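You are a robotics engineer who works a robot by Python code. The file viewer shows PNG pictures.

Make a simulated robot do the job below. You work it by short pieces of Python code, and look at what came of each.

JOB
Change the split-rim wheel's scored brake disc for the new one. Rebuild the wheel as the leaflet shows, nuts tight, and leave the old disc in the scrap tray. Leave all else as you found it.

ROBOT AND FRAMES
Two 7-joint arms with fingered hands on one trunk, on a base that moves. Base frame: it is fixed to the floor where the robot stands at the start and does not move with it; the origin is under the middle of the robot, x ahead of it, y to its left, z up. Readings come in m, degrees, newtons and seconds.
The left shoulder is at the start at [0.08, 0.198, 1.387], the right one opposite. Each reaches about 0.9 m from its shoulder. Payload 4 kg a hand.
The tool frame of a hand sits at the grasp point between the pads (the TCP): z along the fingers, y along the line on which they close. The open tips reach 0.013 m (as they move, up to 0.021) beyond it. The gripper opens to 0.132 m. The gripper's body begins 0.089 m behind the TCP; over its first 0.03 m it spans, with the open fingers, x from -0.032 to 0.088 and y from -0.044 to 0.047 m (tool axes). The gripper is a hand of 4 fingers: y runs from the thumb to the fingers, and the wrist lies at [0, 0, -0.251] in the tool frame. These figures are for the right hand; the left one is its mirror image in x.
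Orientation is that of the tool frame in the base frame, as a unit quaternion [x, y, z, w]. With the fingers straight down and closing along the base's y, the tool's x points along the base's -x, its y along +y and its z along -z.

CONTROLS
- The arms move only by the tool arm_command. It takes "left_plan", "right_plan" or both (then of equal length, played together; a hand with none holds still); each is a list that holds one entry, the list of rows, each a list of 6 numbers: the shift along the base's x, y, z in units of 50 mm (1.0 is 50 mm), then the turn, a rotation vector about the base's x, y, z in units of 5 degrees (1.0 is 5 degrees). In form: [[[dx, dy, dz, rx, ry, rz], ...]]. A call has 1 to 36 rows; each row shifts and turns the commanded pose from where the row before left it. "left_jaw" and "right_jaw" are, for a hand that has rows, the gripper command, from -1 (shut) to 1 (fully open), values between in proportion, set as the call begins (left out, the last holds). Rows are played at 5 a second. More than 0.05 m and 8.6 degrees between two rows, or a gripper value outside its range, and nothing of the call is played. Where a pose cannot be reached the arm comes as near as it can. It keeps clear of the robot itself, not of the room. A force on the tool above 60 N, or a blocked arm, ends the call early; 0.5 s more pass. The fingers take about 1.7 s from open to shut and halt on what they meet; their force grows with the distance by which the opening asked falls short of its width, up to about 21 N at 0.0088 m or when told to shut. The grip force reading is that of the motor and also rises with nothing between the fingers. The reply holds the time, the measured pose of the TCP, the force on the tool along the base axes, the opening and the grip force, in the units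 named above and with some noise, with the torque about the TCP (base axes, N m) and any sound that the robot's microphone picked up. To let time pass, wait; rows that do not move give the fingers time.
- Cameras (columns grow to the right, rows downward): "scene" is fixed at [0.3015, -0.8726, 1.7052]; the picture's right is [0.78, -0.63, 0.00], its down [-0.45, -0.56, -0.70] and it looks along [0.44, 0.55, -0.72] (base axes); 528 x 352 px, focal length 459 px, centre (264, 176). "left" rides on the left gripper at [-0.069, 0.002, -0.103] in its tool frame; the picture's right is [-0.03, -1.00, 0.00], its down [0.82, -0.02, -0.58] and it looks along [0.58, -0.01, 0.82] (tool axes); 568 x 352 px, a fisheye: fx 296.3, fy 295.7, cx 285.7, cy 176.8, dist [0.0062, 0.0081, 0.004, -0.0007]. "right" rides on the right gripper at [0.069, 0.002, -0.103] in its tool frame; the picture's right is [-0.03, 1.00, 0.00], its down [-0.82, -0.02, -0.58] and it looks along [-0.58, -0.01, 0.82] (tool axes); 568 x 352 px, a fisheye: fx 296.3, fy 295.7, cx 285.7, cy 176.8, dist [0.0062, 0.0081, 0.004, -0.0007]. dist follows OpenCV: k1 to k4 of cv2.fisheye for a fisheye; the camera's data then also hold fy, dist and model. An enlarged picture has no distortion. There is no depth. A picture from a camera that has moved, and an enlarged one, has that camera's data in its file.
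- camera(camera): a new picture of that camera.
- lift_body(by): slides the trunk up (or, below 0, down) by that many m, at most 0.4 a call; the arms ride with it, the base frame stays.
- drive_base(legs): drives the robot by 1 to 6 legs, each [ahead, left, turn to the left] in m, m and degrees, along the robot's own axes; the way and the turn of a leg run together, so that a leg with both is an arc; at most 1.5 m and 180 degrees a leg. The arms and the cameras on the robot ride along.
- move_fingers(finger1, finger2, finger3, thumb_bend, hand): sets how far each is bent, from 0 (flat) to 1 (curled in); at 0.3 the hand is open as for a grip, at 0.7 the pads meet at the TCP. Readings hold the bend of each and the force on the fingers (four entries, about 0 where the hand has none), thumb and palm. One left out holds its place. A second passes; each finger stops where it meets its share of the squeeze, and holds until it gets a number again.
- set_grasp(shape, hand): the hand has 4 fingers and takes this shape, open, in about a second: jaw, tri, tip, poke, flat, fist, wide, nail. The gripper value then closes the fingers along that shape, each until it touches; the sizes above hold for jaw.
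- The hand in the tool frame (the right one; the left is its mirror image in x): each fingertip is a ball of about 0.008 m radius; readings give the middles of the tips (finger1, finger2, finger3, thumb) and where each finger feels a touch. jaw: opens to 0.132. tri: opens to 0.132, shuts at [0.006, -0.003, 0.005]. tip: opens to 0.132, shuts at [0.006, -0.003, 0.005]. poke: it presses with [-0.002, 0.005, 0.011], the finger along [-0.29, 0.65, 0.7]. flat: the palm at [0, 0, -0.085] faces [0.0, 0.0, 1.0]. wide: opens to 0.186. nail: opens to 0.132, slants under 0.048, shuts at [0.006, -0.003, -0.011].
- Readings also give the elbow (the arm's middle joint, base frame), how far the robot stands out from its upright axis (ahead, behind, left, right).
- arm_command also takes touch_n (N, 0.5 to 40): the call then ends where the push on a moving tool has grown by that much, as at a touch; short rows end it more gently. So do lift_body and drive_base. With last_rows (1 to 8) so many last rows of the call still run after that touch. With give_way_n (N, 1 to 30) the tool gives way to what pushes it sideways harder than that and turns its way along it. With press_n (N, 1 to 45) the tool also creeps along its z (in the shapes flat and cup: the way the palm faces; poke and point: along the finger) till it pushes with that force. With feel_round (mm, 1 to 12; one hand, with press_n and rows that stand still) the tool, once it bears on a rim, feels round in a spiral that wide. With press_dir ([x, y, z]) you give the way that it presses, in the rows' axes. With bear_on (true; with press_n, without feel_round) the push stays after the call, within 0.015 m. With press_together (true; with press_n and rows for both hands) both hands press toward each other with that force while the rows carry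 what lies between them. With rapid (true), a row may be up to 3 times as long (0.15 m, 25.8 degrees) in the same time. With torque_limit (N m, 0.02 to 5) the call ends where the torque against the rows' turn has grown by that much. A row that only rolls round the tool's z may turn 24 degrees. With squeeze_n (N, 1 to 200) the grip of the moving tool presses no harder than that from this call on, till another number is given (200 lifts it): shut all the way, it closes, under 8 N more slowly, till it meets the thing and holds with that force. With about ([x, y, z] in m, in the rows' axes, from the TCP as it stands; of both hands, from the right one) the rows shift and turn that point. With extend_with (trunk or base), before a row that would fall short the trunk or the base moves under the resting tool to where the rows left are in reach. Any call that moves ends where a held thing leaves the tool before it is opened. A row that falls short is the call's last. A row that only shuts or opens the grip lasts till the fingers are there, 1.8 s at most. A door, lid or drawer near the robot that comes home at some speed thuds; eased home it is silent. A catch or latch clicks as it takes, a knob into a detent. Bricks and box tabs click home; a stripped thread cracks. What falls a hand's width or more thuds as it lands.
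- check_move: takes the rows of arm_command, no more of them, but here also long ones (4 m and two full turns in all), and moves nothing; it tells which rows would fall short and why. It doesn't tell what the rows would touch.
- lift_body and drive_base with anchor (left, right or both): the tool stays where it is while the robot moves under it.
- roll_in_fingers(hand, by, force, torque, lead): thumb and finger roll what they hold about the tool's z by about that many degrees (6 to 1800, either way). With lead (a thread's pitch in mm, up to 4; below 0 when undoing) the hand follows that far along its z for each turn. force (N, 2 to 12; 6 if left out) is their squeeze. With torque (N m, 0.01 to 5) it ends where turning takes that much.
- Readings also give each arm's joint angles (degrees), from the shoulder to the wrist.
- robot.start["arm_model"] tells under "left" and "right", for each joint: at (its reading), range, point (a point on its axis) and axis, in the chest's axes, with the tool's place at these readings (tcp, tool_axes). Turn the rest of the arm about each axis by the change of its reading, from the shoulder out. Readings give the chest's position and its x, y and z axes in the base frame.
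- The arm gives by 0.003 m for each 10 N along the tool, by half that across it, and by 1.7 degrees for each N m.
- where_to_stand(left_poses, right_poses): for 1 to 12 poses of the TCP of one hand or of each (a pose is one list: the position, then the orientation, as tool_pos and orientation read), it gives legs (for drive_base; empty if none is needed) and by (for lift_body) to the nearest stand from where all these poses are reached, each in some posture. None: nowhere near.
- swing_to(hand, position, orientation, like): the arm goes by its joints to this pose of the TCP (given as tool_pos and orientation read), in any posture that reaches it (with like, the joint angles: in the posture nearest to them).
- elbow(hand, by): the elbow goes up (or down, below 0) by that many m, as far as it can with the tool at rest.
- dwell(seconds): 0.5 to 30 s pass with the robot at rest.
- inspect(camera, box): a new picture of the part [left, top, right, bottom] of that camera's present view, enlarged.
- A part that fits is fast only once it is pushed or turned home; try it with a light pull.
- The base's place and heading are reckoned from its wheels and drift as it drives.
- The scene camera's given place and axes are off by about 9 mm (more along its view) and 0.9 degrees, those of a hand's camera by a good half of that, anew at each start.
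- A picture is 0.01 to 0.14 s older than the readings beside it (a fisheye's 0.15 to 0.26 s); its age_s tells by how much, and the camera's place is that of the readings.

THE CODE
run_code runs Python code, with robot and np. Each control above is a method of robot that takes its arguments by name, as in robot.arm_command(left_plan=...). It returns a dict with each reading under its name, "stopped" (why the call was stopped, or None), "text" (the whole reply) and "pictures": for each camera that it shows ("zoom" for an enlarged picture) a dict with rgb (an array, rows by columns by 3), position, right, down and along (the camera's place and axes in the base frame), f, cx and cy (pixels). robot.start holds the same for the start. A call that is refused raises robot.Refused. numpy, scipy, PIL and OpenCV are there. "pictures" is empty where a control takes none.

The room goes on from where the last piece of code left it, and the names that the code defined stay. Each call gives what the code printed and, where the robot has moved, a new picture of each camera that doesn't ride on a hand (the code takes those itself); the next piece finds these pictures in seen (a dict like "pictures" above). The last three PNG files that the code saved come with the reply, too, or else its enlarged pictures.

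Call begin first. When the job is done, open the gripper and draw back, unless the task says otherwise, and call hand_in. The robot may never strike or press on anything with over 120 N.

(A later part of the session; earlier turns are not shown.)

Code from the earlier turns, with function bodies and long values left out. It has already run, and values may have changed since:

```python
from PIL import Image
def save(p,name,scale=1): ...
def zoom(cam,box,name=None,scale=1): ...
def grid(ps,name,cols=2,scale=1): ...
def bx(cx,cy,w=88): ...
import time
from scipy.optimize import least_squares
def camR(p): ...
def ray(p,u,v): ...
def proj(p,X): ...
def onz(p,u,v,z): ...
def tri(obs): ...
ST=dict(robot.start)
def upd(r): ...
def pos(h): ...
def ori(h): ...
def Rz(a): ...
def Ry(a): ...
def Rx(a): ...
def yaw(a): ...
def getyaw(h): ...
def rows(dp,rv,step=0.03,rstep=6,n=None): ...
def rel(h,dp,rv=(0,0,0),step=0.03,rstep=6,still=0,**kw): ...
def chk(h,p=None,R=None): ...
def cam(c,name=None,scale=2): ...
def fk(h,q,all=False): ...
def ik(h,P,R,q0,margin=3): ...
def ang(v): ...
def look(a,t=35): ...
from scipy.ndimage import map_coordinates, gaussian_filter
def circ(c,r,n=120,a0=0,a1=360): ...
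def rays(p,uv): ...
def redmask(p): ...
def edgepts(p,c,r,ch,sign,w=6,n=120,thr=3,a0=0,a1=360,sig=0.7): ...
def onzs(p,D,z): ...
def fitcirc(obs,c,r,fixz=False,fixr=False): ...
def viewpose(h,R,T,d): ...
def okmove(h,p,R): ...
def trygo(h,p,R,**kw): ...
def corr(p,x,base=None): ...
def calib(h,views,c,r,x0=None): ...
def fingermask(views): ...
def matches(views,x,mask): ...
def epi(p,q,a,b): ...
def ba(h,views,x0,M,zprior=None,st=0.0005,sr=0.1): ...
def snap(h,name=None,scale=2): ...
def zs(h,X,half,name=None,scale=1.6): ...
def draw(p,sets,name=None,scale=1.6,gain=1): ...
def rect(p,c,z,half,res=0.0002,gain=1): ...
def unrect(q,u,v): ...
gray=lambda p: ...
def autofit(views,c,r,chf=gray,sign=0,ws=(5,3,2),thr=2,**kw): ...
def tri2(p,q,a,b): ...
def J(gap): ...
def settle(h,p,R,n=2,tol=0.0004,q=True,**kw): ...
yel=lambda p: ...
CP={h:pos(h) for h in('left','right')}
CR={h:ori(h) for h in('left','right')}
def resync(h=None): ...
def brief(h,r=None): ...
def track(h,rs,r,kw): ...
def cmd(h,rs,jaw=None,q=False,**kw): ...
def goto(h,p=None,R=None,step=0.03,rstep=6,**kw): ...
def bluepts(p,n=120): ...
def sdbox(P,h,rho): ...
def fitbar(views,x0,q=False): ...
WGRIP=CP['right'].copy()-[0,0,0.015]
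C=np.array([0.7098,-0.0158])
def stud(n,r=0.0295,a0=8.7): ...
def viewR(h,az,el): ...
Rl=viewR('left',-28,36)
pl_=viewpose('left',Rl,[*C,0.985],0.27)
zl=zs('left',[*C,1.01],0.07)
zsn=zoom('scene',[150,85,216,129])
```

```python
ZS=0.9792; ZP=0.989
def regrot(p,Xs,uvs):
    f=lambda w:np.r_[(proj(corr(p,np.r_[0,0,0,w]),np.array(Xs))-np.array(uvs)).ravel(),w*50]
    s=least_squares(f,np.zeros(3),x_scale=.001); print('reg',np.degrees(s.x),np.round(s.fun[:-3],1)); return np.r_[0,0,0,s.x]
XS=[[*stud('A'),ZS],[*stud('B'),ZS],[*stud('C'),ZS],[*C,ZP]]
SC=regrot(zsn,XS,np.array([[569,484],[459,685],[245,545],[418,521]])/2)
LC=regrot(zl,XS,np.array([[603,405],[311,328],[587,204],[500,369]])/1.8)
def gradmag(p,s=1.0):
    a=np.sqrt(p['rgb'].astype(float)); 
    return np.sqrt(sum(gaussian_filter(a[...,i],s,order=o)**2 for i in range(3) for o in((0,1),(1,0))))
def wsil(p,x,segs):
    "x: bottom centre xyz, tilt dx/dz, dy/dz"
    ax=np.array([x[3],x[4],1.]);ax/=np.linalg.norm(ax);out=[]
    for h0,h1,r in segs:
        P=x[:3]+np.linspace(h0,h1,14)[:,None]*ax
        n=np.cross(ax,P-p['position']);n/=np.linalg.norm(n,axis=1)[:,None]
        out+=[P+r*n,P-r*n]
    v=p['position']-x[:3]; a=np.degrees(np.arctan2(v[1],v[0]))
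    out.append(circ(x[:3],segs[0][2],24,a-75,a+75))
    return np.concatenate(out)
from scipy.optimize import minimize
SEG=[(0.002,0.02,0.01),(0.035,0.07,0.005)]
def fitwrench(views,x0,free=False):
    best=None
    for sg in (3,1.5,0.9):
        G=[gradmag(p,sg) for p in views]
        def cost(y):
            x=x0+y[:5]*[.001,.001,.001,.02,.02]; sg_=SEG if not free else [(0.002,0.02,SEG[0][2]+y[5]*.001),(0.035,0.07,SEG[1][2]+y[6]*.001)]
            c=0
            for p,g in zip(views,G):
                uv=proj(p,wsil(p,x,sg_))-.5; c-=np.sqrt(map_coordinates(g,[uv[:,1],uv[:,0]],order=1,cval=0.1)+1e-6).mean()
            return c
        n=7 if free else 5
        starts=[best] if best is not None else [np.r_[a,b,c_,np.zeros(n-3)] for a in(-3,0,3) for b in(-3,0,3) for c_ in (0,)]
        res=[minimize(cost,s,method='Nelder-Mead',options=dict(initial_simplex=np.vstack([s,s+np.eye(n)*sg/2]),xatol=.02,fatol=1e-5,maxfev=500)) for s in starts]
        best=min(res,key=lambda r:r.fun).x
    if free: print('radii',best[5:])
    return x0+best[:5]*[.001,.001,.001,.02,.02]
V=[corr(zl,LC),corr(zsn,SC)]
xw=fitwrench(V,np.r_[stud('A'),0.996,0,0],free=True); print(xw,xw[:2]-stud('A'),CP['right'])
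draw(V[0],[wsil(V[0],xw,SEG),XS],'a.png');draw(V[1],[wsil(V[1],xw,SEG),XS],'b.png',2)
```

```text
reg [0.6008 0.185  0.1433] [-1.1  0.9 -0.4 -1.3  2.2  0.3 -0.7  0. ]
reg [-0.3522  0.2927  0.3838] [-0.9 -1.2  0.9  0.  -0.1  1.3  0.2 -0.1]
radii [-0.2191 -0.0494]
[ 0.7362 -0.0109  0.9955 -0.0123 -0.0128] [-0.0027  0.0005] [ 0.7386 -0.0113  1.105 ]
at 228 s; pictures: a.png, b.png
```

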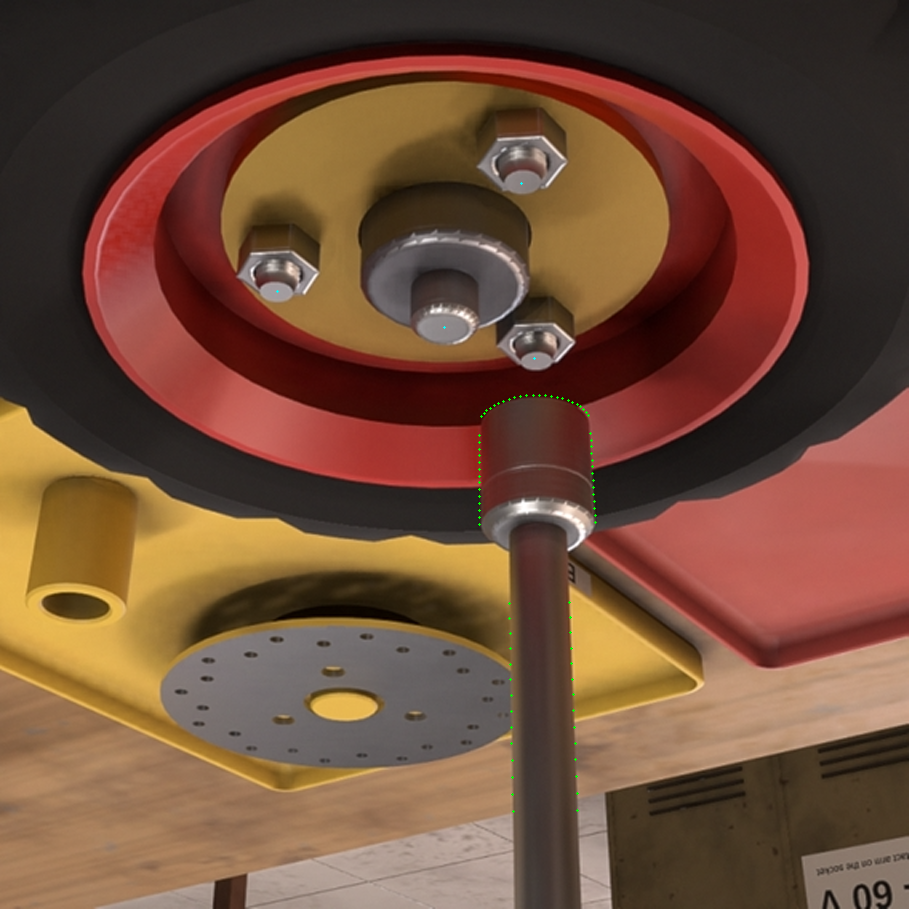

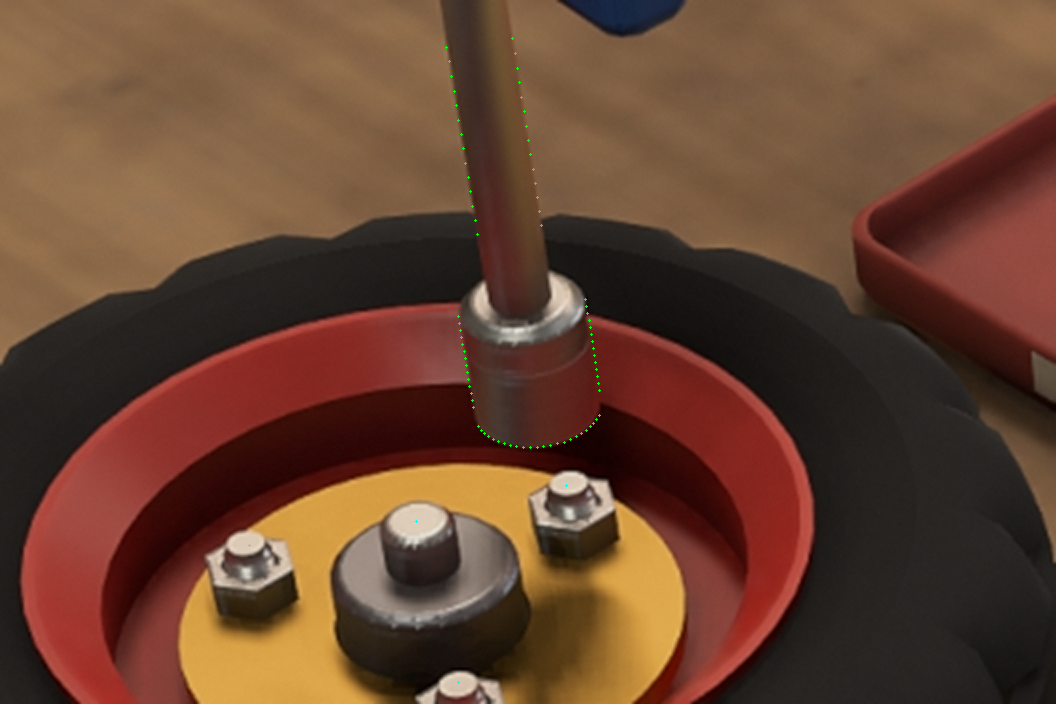

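```python
def stud(n,r=0.030,a0=8.7): 
    a=np.radians(a0+{'A':0,'C':120,'B':240}[n]); return C+r*np.array([np.cos(a),np.sin(a)])
XS=[[*stud('A'),ZS],[*stud('B'),ZS],[*stud('C'),ZS],[*C,ZP]]
SC=regrot(zsn,XS,np.array([[569,484],[459,685],[245,545],[418,521]])/2)
SEG=[(0.002,0.02,0.0098),(0.035,0.07,0.005)]
Rl=viewR('left',-28,33); pl_=viewpose('left',Rl,[*C,0.985],0.31); print(pl_)
trygo('left',pl_,Rl,still=3)
def turn(h,deg,step=12,**kw):
    return rel(h,[0,0,0],[0,0,deg],rstep=step,**kw)
turn('right',-180,step=15,still=2); print(ST['right_joint angles'])
zl=zs('left',[*C,1.01],0.07,'a.png',1.8)
zsn=zoom('scene',[150,85,216,137],'b.png',2)
```

```text
reg [0.5988 0.1836 0.1531] [ 0.1  0.2 -0.1 -0.3  0.7  0.1 -0.7  0. ]
[0.5693 0.0563 1.0833]
l p=[0.569  0.0584 1.0828] yaw=152.0 z=[ 0.328 -0.171] F=[-0.6, -0.4, 0.8] M=[0.02, -0.01, -0.05] gap=0.132 ff=[0.0, 0.0, 0.0, 0.0] Fm=[-0.02, -0.16, 0.1]
r p=[ 0.738  -0.0103  1.1047] yaw=-81.6 z=[-0.007  0.001] F=[0.3, -0.2, -1.4] M=[-0.04, 0.0, 0.02] gap=0.0089 ff=[20.3, 18.5, 16.9, 22.0] Fm=[-0.23, -0.13, -1.0]
[-20.7, 25.5, 45.9, 43.4, 115.1, 153.9, 135.6]
at 233 s; pictures: scene, a.png, b.png
```

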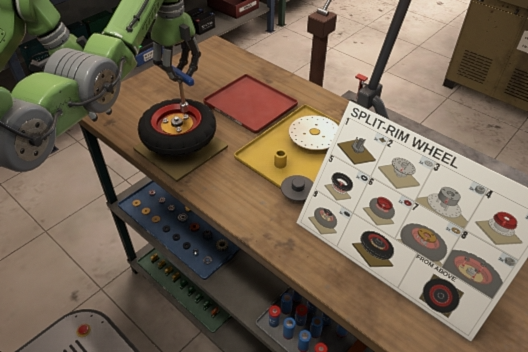

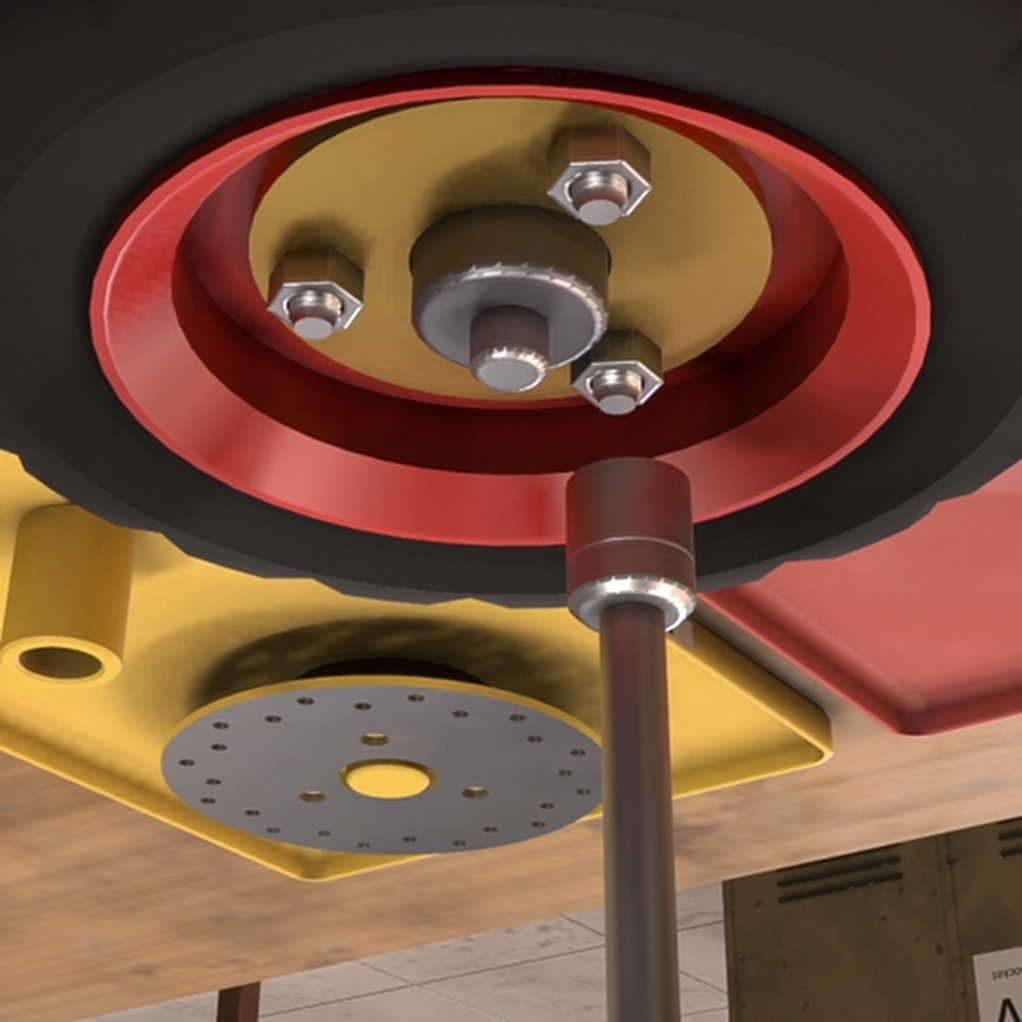

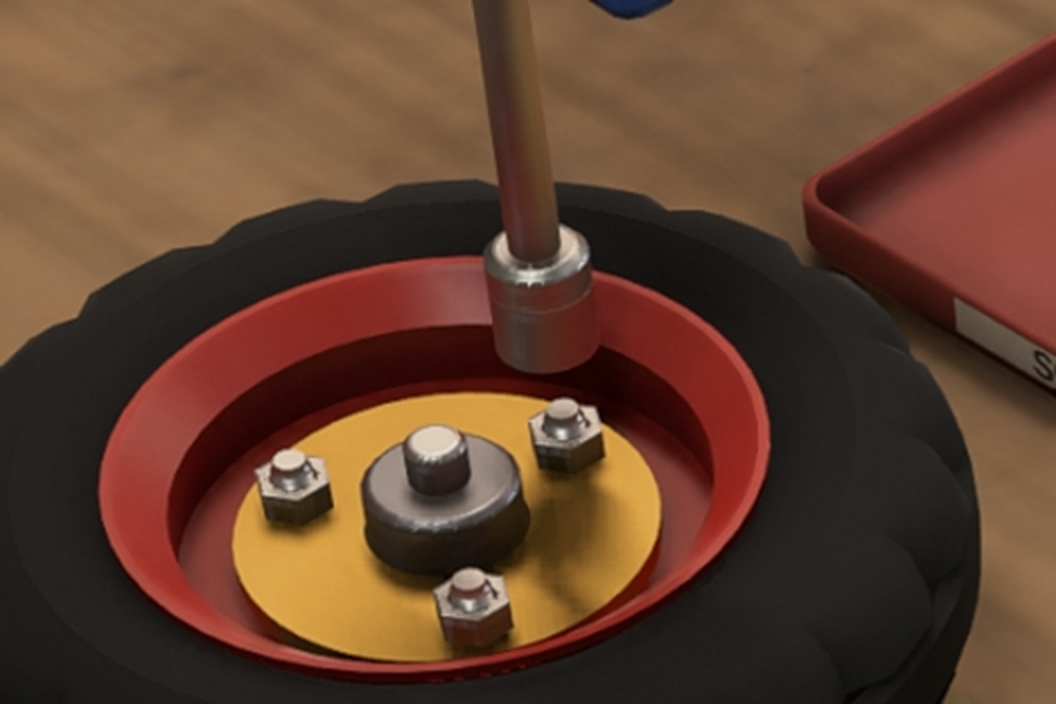

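```python
LC=regrot(zl,XS,np.array([[617,404],[313,327],[600,211],[510,374]])/1.8)
V=[corr(zl,LC),corr(zsn,SC)]
RIM=autofit(V,[*C,0.9855],0.0617,redmask,-1,ws=(8,4,3),thr=4); print(RIM)
def regrim(p,x0):
    x=x0.copy()
    for w in (14,4):
        q=corr(p,x); uv=edgepts(q,RIM[0],RIM[1],redmask(p),-1,w=w,thr=4); e=rays(p,uv)@camR(p)
        def f(y):
            q=corr(p,np.r_[0,0,0,y,x0[5]]); return (np.linalg.norm(onzs(q,e@camR(q).T,RIM[0][2])[:,:2]-RIM[0][:2],axis=1)-RIM[1])*1000
        s=least_squares(f,x[3:5],loss='soft_l1',f_scale=0.2,x_scale=.001); x[3:5]=s.x
    return corr(p,x)
WL=0.1095
def seew(guess=None,name='a.png'):
    a=regrim(zs('left',[*C,1.01],0.07),LC); b=corr(zoom('scene',[150,85,216,137]),SC)
    g=np.r_[pos('right')-[0,0,WL],0,0] if guess is None else guess
    x=fitwrench([a,b],g)
    A=draw(a,[wsil(a,x,SEG),XS],scale=1.2)['rgb'][::-1,::-1]; B=draw(b,[wsil(b,x,SEG),XS],scale=1.5)['rgb']
    I=np.zeros((A.shape[0],A.shape[1]+B.shape[1],3),np.uint8); I[:,:A.shape[1]]=A; I[:B.shape[0],A.shape[1]:]=B
    if name: Image.fromarray(I).save(name)
    return x
x=seew(); print(x,x[:2]-stud('A'),CP['right'],pos('right'))
rel('right',[*(stud('A')-x[:2]),0.984-x[2]],step=0.005,still=2)
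x=seew(name='b.png'); print(x,x[:2]-stud('A'),CP['right'],pos('right'))
```

```text
reg [-0.0886  0.1281  0.108 ] [ 0.  -0.2  0.   0.1  0.2  0.3 -0.3 -0.2]
(array([ 0.7098, -0.0158,  0.9854]), np.float64(0.062150721005619844), 0.18369346075971724)
[ 0.7395 -0.0099  0.9948  0.005  -0.0011] [0.     0.0014] [ 0.7386 -0.0112  1.105 ] [ 0.738  -0.0103  1.1047]
r p=[ 0.7393 -0.013   1.0938] yaw=-81.2 z=[-0.007  0.001] F=[-0.6, 0.5, -1.3] M=[-0.02, 0.03, 0.01] gap=0.0089 ff=[20.3, 18.5, 17.0, 21.9] Fm=[-0.34, -0.36, -1.18]
[ 0.7399 -0.0112  0.9841  0.0086 -0.0038] [0.0005 0.0001] [ 0.7386 -0.0126  1.0941] [ 0.7393 -0.013   1.0938]
at 234 s; pictures: scene, a.png, b.png
```

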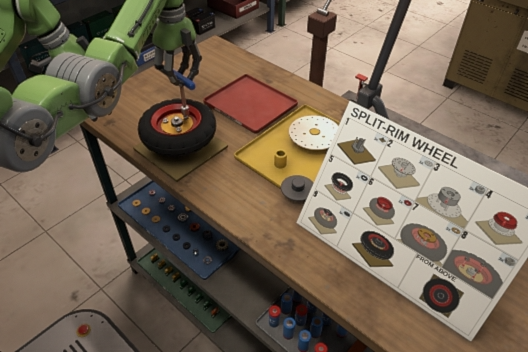

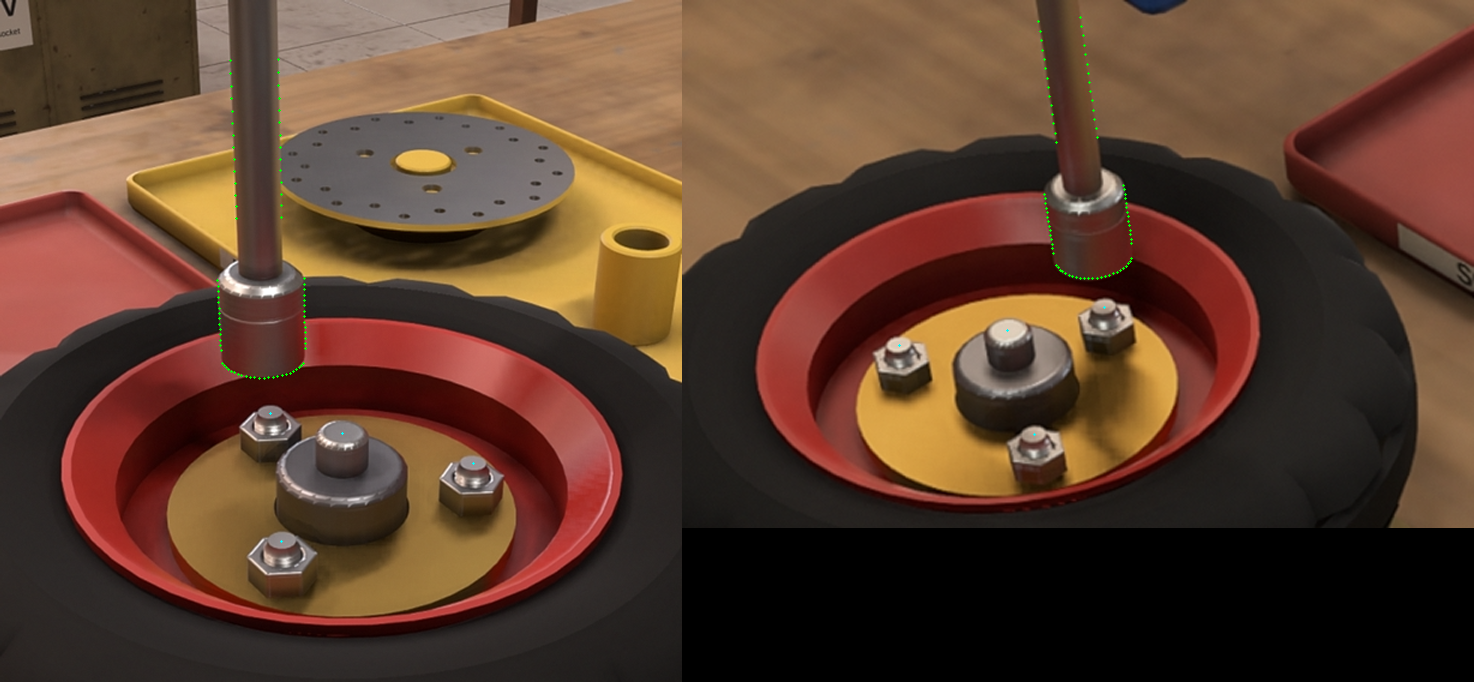

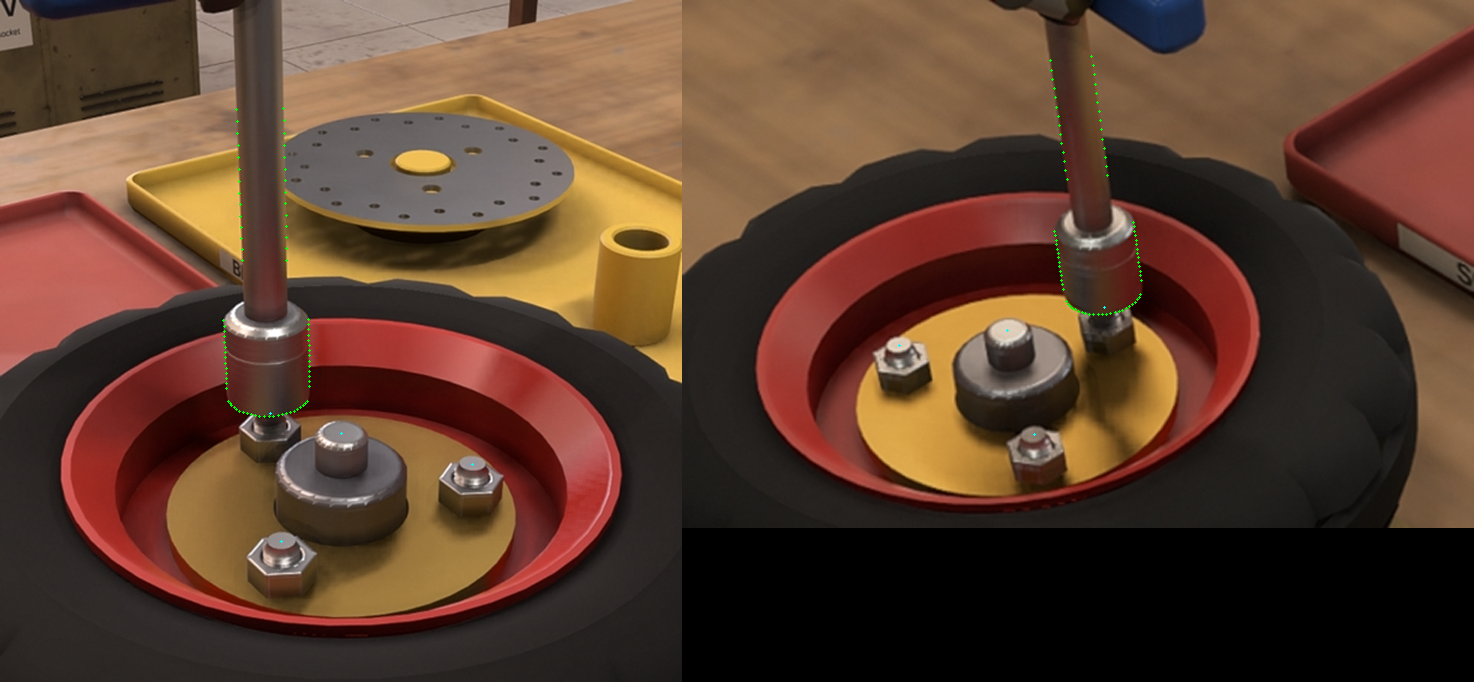

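```python
r=rel('right',[0,0,-0.018],step=0.001,touch_n=3)
r=cmd('right',[[0]*6]*2)
x=seew(); print(x,x[:2]-stud('A'),CP['right'],pos('right'),ST['right_fingertips'])
```

```text
r p=[ 0.7385 -0.0135  1.0782] yaw=-81.2 z=[-0.007  0.001] F=[0.6, 0.1, -2.1] M=[-0.03, -0.01, 0.01] gap=0.0089 ff=[20.3, 18.3, 17.9, 20.7] | stopped in row 18 (right hand): the force on the tool changed by as much as was asked
r p=[ 0.7385 -0.0132  1.0779] yaw=-81.2 z=[-0.006 -0.   ] F=[-0.3, 0.7, -1.2] M=[0.0, 0.01, 0.01] gap=0.0089 ff=[20.2, 19.1, 17.6, 21.9] Fm=[0.21, -0.23, -1.23]
[ 0.7396 -0.011   0.9707  0.006  -0.0061] [0.0002 0.0003] [ 0.7386 -0.0127  1.0782] [ 0.7385 -0.0132  1.0779] [[0.018, 0.015, 0.0053], [-0.0181, 0.014, 0.0047], [-0.0174, -0.0124, 0.0052], [0.0182, -0.01, 0.0048]]
at 240 s; pictures: scene, a.png
```

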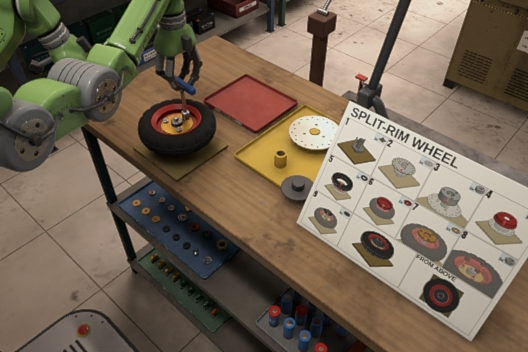

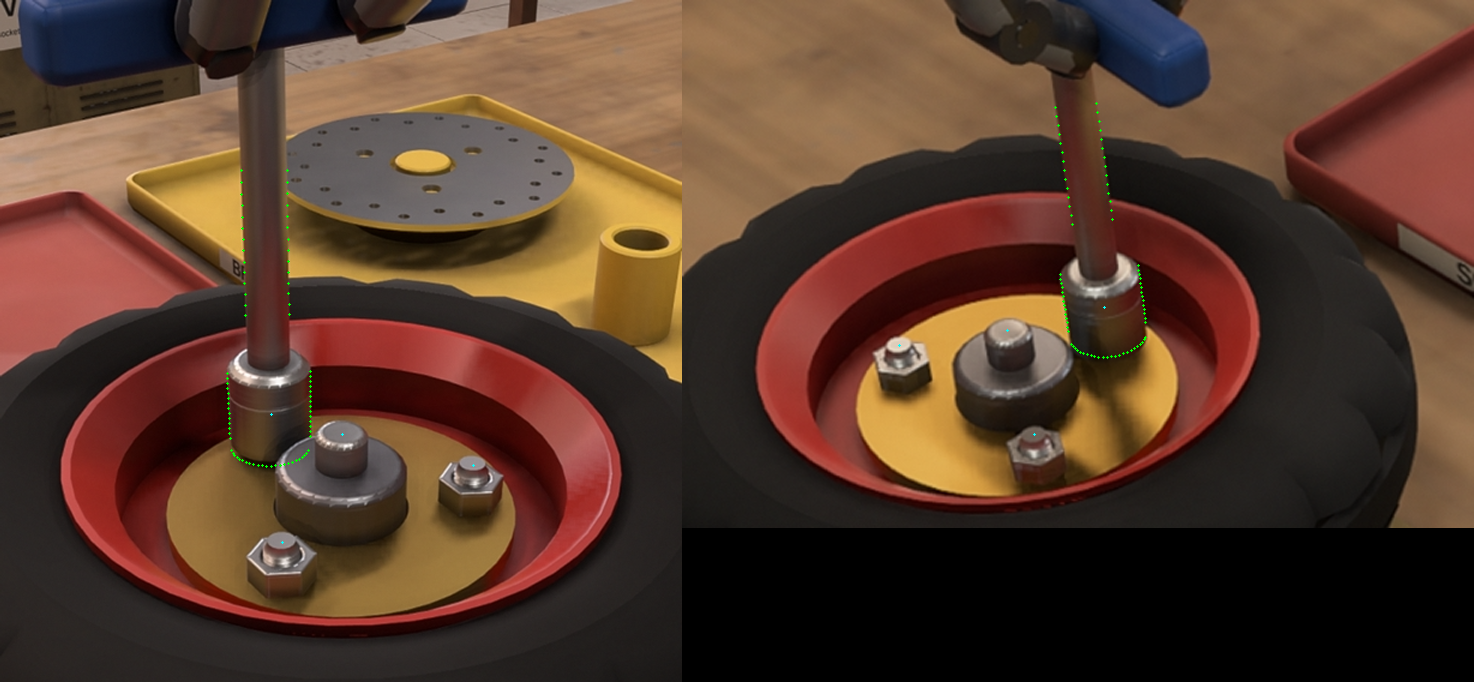

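```python
def tq(h='right'):
    ft=np.array(ST[h+'_fingertips'])[:,1]*1000
    print(f"yaw={getyaw(h):.1f} z={pos(h)[2]:.4f} M={ST[h+'_moment']} F={ST.get(h+'_mean force')} tipsy={np.round(ft,1)} ff={ST[h+'_finger forces']}")
for i in range(12):
    r=turn('right',3,step=1.5,still=2,q=True,torque_limit=1.5); tq()
    if r['stopped'] or abs(ST['right_moment'][2])>1.2: break
zs('right',pos('right'),0.07,'b.png',1.2)
x=seew(); print(x)
```

```text
yaw=-78.6 z=1.0805 M=[0.0, -0.01, 0.02] F=[0.19, -0.33, -1.35] tipsy=[ 15.   14.  -12.4 -10. ] ff=[20.3, 19.1, 17.6, 0.0, 21.9, 0.0]
yaw=-75.5 z=1.0792 M=[0.02, 0.0, 0.01] F=[0.07, 0.33, -1.13] tipsy=[ 15.   14.  -12.4 -10. ] ff=[20.5, 19.1, 17.5, 0.0, 21.9, 0.0]
yaw=-72.8 z=1.0791 M=[-0.03, 0.0, -0.06] F=[0.37, 0.0, -2.58] tipsy=[ 15.   13.8 -12.4 -10. ] ff=[20.9, 18.5, 18.3, 0.0, 21.4, 0.0]
yaw=-69.5 z=1.0791 M=[-0.02, 0.03, -0.09] F=[0.04, -0.43, -0.51] tipsy=[ 15.   13.7 -12.4 -10. ] ff=[21.3, 18.5, 18.9, 0.0, 20.9, 0.0]
yaw=-66.6 z=1.0791 M=[0.03, 0.01, -0.11] F=[0.25, 0.23, -1.04] tipsy=[ 15.   13.7 -12.4 -10. ] ff=[21.3, 18.5, 18.7, 0.0, 20.9, 0.1]
yaw=-63.6 z=1.0792 M=[-0.02, -0.05, -0.09] F=[0.32, -0.61, -3.27] tipsy=[ 15.   13.7 -12.4 -10. ] ff=[21.0, 18.5, 18.7, 0.0, 20.7, 0.0]
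yaw=-60.5 z=1.0791 M=[-0.03, -0.04, -0.08] F=[0.19, -0.4, -0.92] tipsy=[ 15.   13.7 -11.6 -10.8] ff=[20.9, 18.7, 19.5, 0.1, 20.2, 0.0]
yaw=-57.5 z=1.0790 M=[-0.02, -0.05, -0.09] F=[0.82, -0.89, -1.02] tipsy=[ 15.   13.7 -11.6 -10.8] ff=[21.0, 18.8, 19.7, 0.0, 20.1, 0.1]
yaw=-54.6 z=1.0793 M=[-0.03, 0.03, -0.06] F=[-0.16, 0.06, -2.14] tipsy=[ 15.   13.7 -11.6 -10.8] ff=[21.0, 18.8, 19.5, 0.1, 20.1, 0.0]
yaw=-51.5 z=1.0793 M=[-0.07, 0.0, -0.1] F=[0.06, -0.2, -1.59] tipsy=[ 16.   13.7 -11.6 -10.8] ff=[20.9, 18.7, 19.6, 0.0, 20.2, 0.0]
yaw=-48.5 z=1.0793 M=[0.0, -0.02, -0.06] F=[0.05, -0.39, -0.79] tipsy=[ 16.   13.7 -11.6 -10.8] ff=[20.9, 18.6, 19.7, 0.0, 20.3, 0.0]
yaw=-45.4 z=1.0793 M=[0.01, -0.01, -0.08] F=[-0.03, 0.13, -0.45] tipsy=[ 16.   13.7 -11.6 -10.8] ff=[21.0, 18.7, 19.6, 0.0, 20.2, 0.1]
[ 0.7396 -0.0112  0.9699  0.0002 -0.    ]
at 252 s; pictures: scene, b.png, a.png
```

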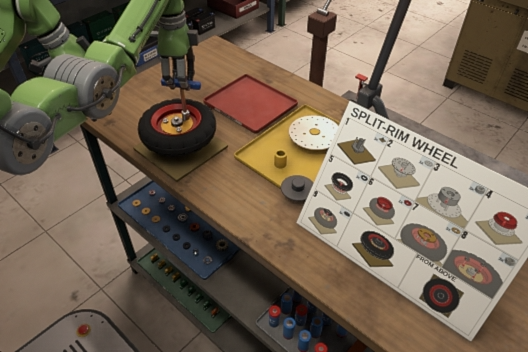

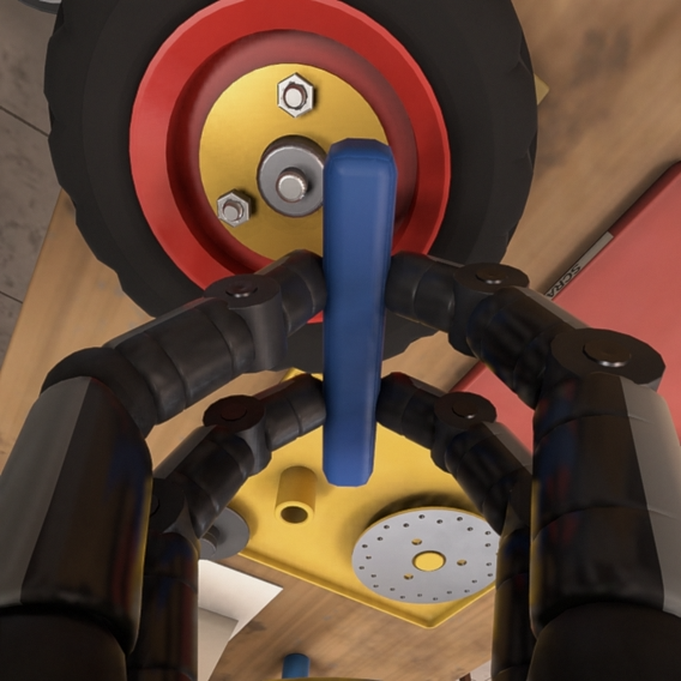

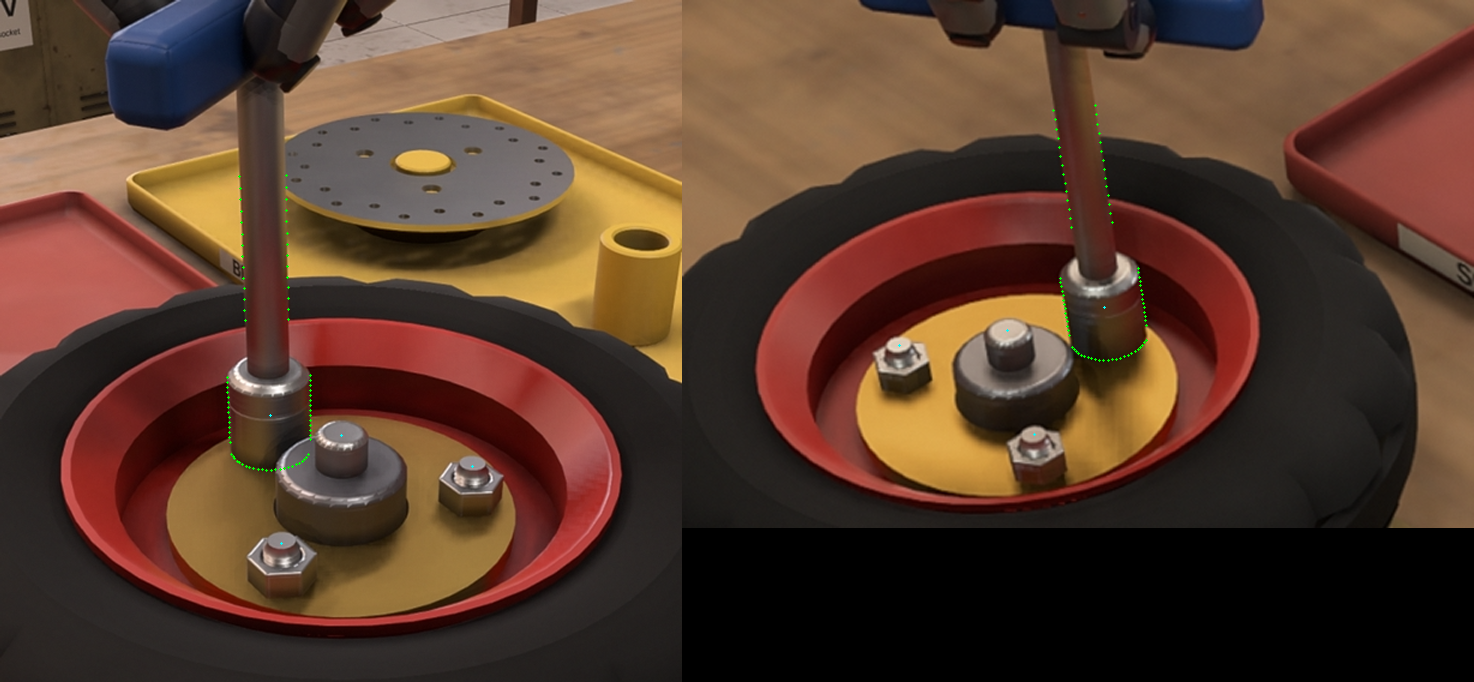

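```python
for i in range(6):
    r=turn('right',14,step=3.5,still=2,q=True,torque_limit=0.6); tq()
    if r['stopped']: break
else:
    for i in range(4):
        r=rel('right',[0,0,0.0002],[0,0,45],rstep=9,still=2,q=True,torque_limit=0.6); tq()
        if r['stopped']: break
print(ST['right_joint angles'])
turn('right',-3,step=3,q=True)
rel('right',[0,0,0.02],step=0.002,still=2,touch_n=5)
x=seew(); print(x)
zs('left',[*C,0.975],0.04,'b.png')
```

```text
yaw=-31.7 z=1.0793 M=[-0.01, -0.07, -0.06] F=[1.04, -0.37, -0.28] tipsy=[ 15.   13.7 -11.6 -10.8] ff=[20.7, 19.4, 19.5, 0.0, 20.0, 0.0]
yaw=-17.4 z=1.0788 M=[0.05, -0.04, -0.04] F=[0.88, 0.08, -0.32] tipsy=[ 15.   13.7 -11.6 -10.6] ff=[20.3, 20.0, 19.1, 0.1, 20.6, 0.1]
yaw=-3.6 z=1.0789 M=[-0.04, -0.16, -0.02] F=[1.0, -0.04, -0.99] tipsy=[ 15.   13.7 -11.6 -10.6] ff=[19.9, 20.0, 19.1, 0.0, 20.7, 0.1]
yaw=10.2 z=1.0789 M=[-0.01, -0.11, -0.04] F=[0.91, 0.07, -0.98] tipsy=[ 15.   13.7 -11.6 -10.6] ff=[19.7, 20.1, 19.1, 0.1, 20.8, 0.0]
yaw=24.2 z=1.0791 M=[0.07, -0.17, -0.02] F=[1.24, 0.48, -1.69] tipsy=[ 15.   14.1 -11.6 -10.6] ff=[19.4, 20.6, 19.5, 0.0, 20.6, 0.0]
yaw=38.5 z=1.0790 M=[0.07, -0.11, -0.01] F=[1.49, 0.95, -1.06] tipsy=[ 15.   14.1 -11.6 -10.6] ff=[19.2, 20.7, 19.6, 0.0, 20.6, 0.1]
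yaw=83.7 z=1.0787 M=[0.09, -0.1, 0.03] F=[0.98, 0.84, -0.67] tipsy=[ 15.   13.6 -11.6 -10.6] ff=[19.5, 20.6, 19.3, 0.1, 21.2, 0.1]
yaw=128.6 z=1.0791 M=[0.04, -0.05, 0.01] F=[0.85, 0.33, -0.57] tipsy=[ 15.   13.6 -11.6 -10.6] ff=[19.8, 20.3, 19.3, 0.0, 21.5, 0.0]
yaw=173.5 z=1.0784 M=[0.02, -0.02, -0.04] F=[0.36, 0.58, 3.6] tipsy=[ 15.   13.6 -11.6 -10.6] ff=[20.7, 20.3, 19.7, 0.0, 22.5, 0.0]
yaw=-141.5 z=1.0783 M=[0.05, -0.08, -0.01] F=[0.31, 0.87, 3.98] tipsy=[ 15.8  13.6 -11.6 -10.6] ff=[21.1, 20.1, 19.4, 0.0, 22.6, 0.1]
[-20.5, 21.1, 67.7, 15.1, 132.8, 130.7, -146.9]
r p=[ 0.7374 -0.0115  1.1007] yaw=-144.3 z=[-0.003  0.001] F=[-0.3, 0.0, -1.2] M=[0.02, -0.01, 0.0] gap=0.0091 ff=[21.1, 19.7, 19.3, 21.5] Fm=[-0.17, 0.06, -1.44]
[ 0.7388 -0.0117  0.9884  0.0167 -0.0149]
at 270 s; pictures: scene, a.png, b.png
```

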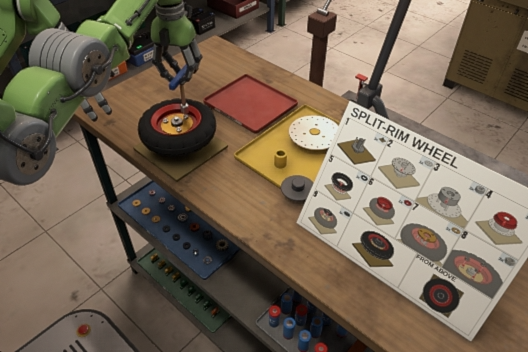

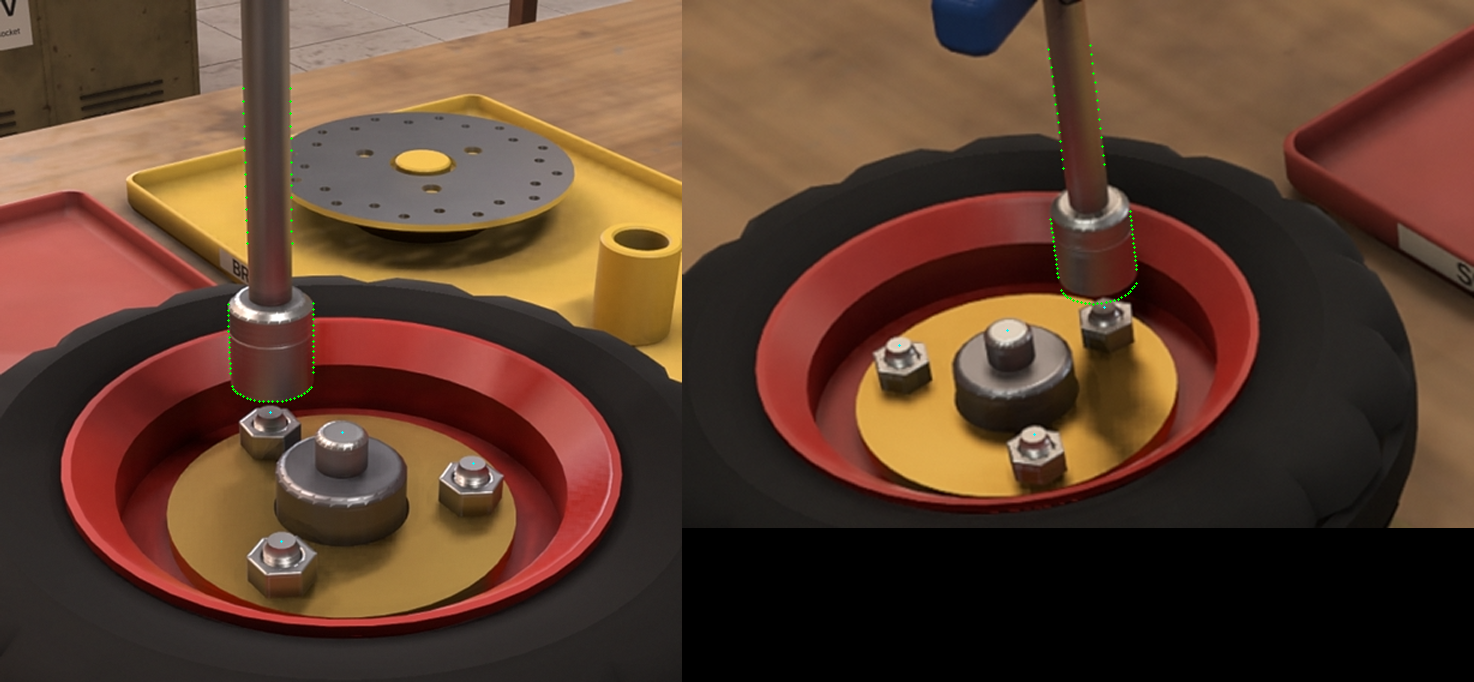

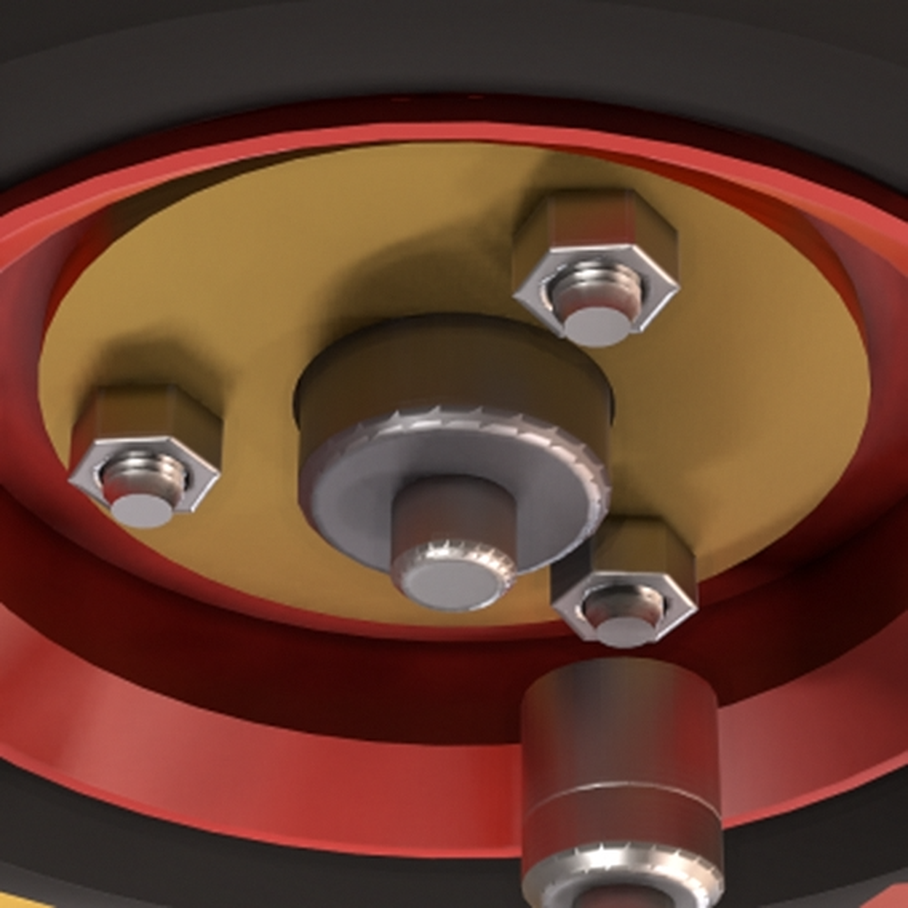

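```python
def cyaw(h):
    y=CR[h].apply([0,1,0]); return np.degrees(np.arctan2(-y[0],y[1]))
def turnto(h,a,cur,p=None,step=15,**kw):
    "turn by unwrapped yaw cur->a, ending plumb at p"
    d=a-cur; Rn=Rz(d)*CR[h]; fix=np.degrees((yaw(a)*Rn.inv()).as_rotvec())
    dp=np.zeros(3) if p is None else np.array(p)-CP[h]
    rs=rows([0,0,0],[0,0,d],rstep=step) if abs(d)>1e-6 else []
    rs+=rows(dp,fix,step=0.01)
    return cmd(h,rs+[[0]*6]*kw.pop('still',1),**kw)
WOFF=np.array([0.7386,-0.0126])-stud('A')   # TCP minus stud at yaw about -85
ZSEAT=1.0795
def seat(n,rise,q=True):
    zt=ZSEAT+0.001+rise
    r=rel('right',[0,0,zt-CP['right'][2]],step=0.002,touch_n=3,q=True)
    return (not r['stopped']) or pos('right')[2]<zt+0.0015
def nutshot(n):
    a=zs('left',[*stud(n),0.977],0.018); a['rgb']=np.ascontiguousarray(a['rgb'][::-1,::-1]); return a
NUT={'A':dict(turn=293,s=-88.4),'B':dict(turn=0,s=-81.4),'C':dict(turn=0,s=-81.4)}
cur=215.6; shots=[]
def stroke_out(n):
    global cur
    N=NUT[n]; rise=N['turn']/360*0.00125
    turnto('right',N['s'],cur,[*(stud(n)+WOFF),CP['right'][2]],q=True); cur=N['s']
    if not seat(n,rise): print('not seated'); return False
    r=rel('right',[0,0,0.00104],[0,0,307],rstep=8.55,q=True,torque_limit=0.5)
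    if r['stopped']: return False
    tq(); N['turn']+=300
    turn('right',-7,step=7,q=True); cur=N['s']+300
    r=rel('right',[0,0,1.102-CP['right'][2]],step=0.003,touch_n=4,q=True,still=1)
    shots.append(nutshot(n)); return not r['stopped']
for i in range(3):
    if not stroke_out('A'): break
print(NUT,ST['right_joint angles'])
grid(shots,'a.png',cols=3,scale=0.8)
```

```text
yaw=-141.2 z=1.0804 M=[0.06, 0.03, 0.01] F=[-0.17, 0.06, -1.44] tipsy=[ 14.6  13.6 -11.6  -9.7] ff=[20.5, 19.5, 19.7, 0.0, 21.1, 0.0]
r p=[ 0.7398 -0.0129  1.0868] yaw=-88.2 z=[ 0.    -0.006] F=[0.1, -0.2, -1.8] M=[-0.01, -0.03, 0.0] gap=0.0085 ff=[20.0, 20.4, 18.9, 21.6] | stopped in row 10 (right hand): the force on the tool changed by as much as was asked
not seated
{'A': {'turn': 593, 's': -88.4}, 'B': {'turn': 0, 's': -81.4}, 'C': {'turn': 0, 's': -81.4}} [-20.7, 25.7, 40.5, 48.4, 115.9, 152.4, 143.4]
at 296 s; pictures: scene, a.png
```

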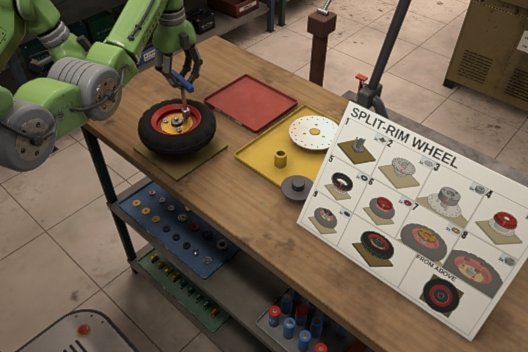

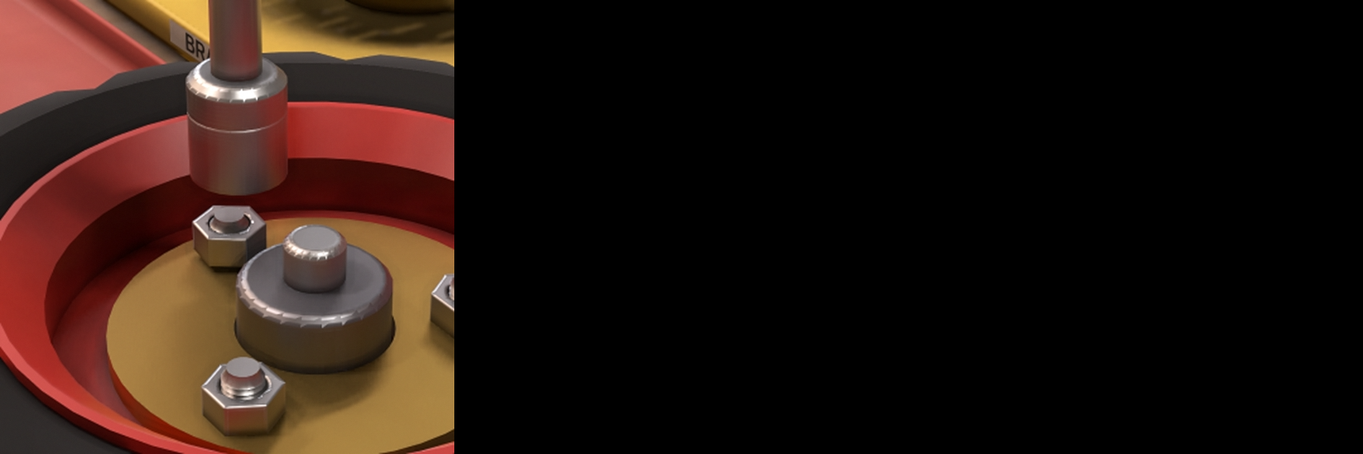

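```python
def ograd(p,s):
    a=np.sqrt(p['rgb'].astype(float))
    return [np.stack([gaussian_filter(a[...,i],s,order=o) for i in range(3)],-1) for o in((0,1),(1,0))]
def samp(G,uv,n):
    gx=np.stack([map_coordinates(G[0][...,i],[uv[:,1],uv[:,0]],order=1) for i in range(3)],1)
    gy=np.stack([map_coordinates(G[1][...,i],[uv[:,1],uv[:,0]],order=1) for i in range(3)],1)
    return np.linalg.norm(gx*n[:,:1]+gy*n[:,1:],axis=1)
def fitwrench(views,x0):
    def pts(p,x):
        uv=proj(p,wsil(p,x,SEG))-.5; n=np.zeros_like(uv)
        for a,b in[(0,14),(14,28),(28,42),(42,56),(56,80)]:
            t=np.gradient(uv[a:b],axis=0); t/=np.linalg.norm(t,axis=1)[:,None]; n[a:b]=np.stack([t[:,1],-t[:,0]],1)
        return uv,n
    cands=[np.array([a,b,c_,0,0.]) for a in(-3,-1.5,0,1.5,3) for b in(-3,-1.5,0,1.5,3) for c_ in(-2,0,2)]
    for sg,keep in((2.2,8),(1.0,3)):
        G=[ograd(p,sg) for p in views]
        def cost(y):
            x=x0+y*[.001,.001,.001,.02,.02]; c=0
            for p,g in zip(views,G):
                uv,n=pts(p,x); c-=np.sqrt(np.minimum(samp(g,uv,n),0.8/sg)+1e-6).mean()
            return c
        cands=sorted(cands,key=cost)[:keep]
        res=[minimize(cost,s,method='Nelder-Mead',options=dict(initial_simplex=np.vstack([s,s+np.eye(5)*sg/3]),xatol=.04,fatol=1e-4,maxfev=200)) for s in cands]
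        cands=[r.x for r in sorted(res,key=lambda r:r.fun)]
    return x0+cands[0]*[.001,.001,.001,.02,.02]
t0=time.time()
x=seew(); print(x,x[:2]-stud('A'),CP['right'],time.time()-t0)
rel('right',[0,0,0.012],step=0.004,still=2)
x=seew(name='b.png'); print(x,x[:2]-stud('A'),CP['right'])
```

```text
[ 0.7398 -0.0135  0.978   0.0124  0.008 ] [ 0.0003 -0.0023] [ 0.7386 -0.0125  1.0868] 14.14065957069397
r p=[ 0.7373 -0.0122  1.0984] yaw=-88.2 z=[ 0.    -0.006] F=[0.2, 0.4, -0.7] M=[-0.03, 0.0, -0.02] gap=0.0085 ff=[20.1, 20.4, 18.9, 21.6] Fm=[0.14, 0.36, -1.24]
[ 0.7385 -0.0136  0.9904  0.0091  0.007 ] [-0.001  -0.0024] [ 0.7384 -0.0125  1.0988]
at 298 s; pictures: scene, a.png, b.png
```

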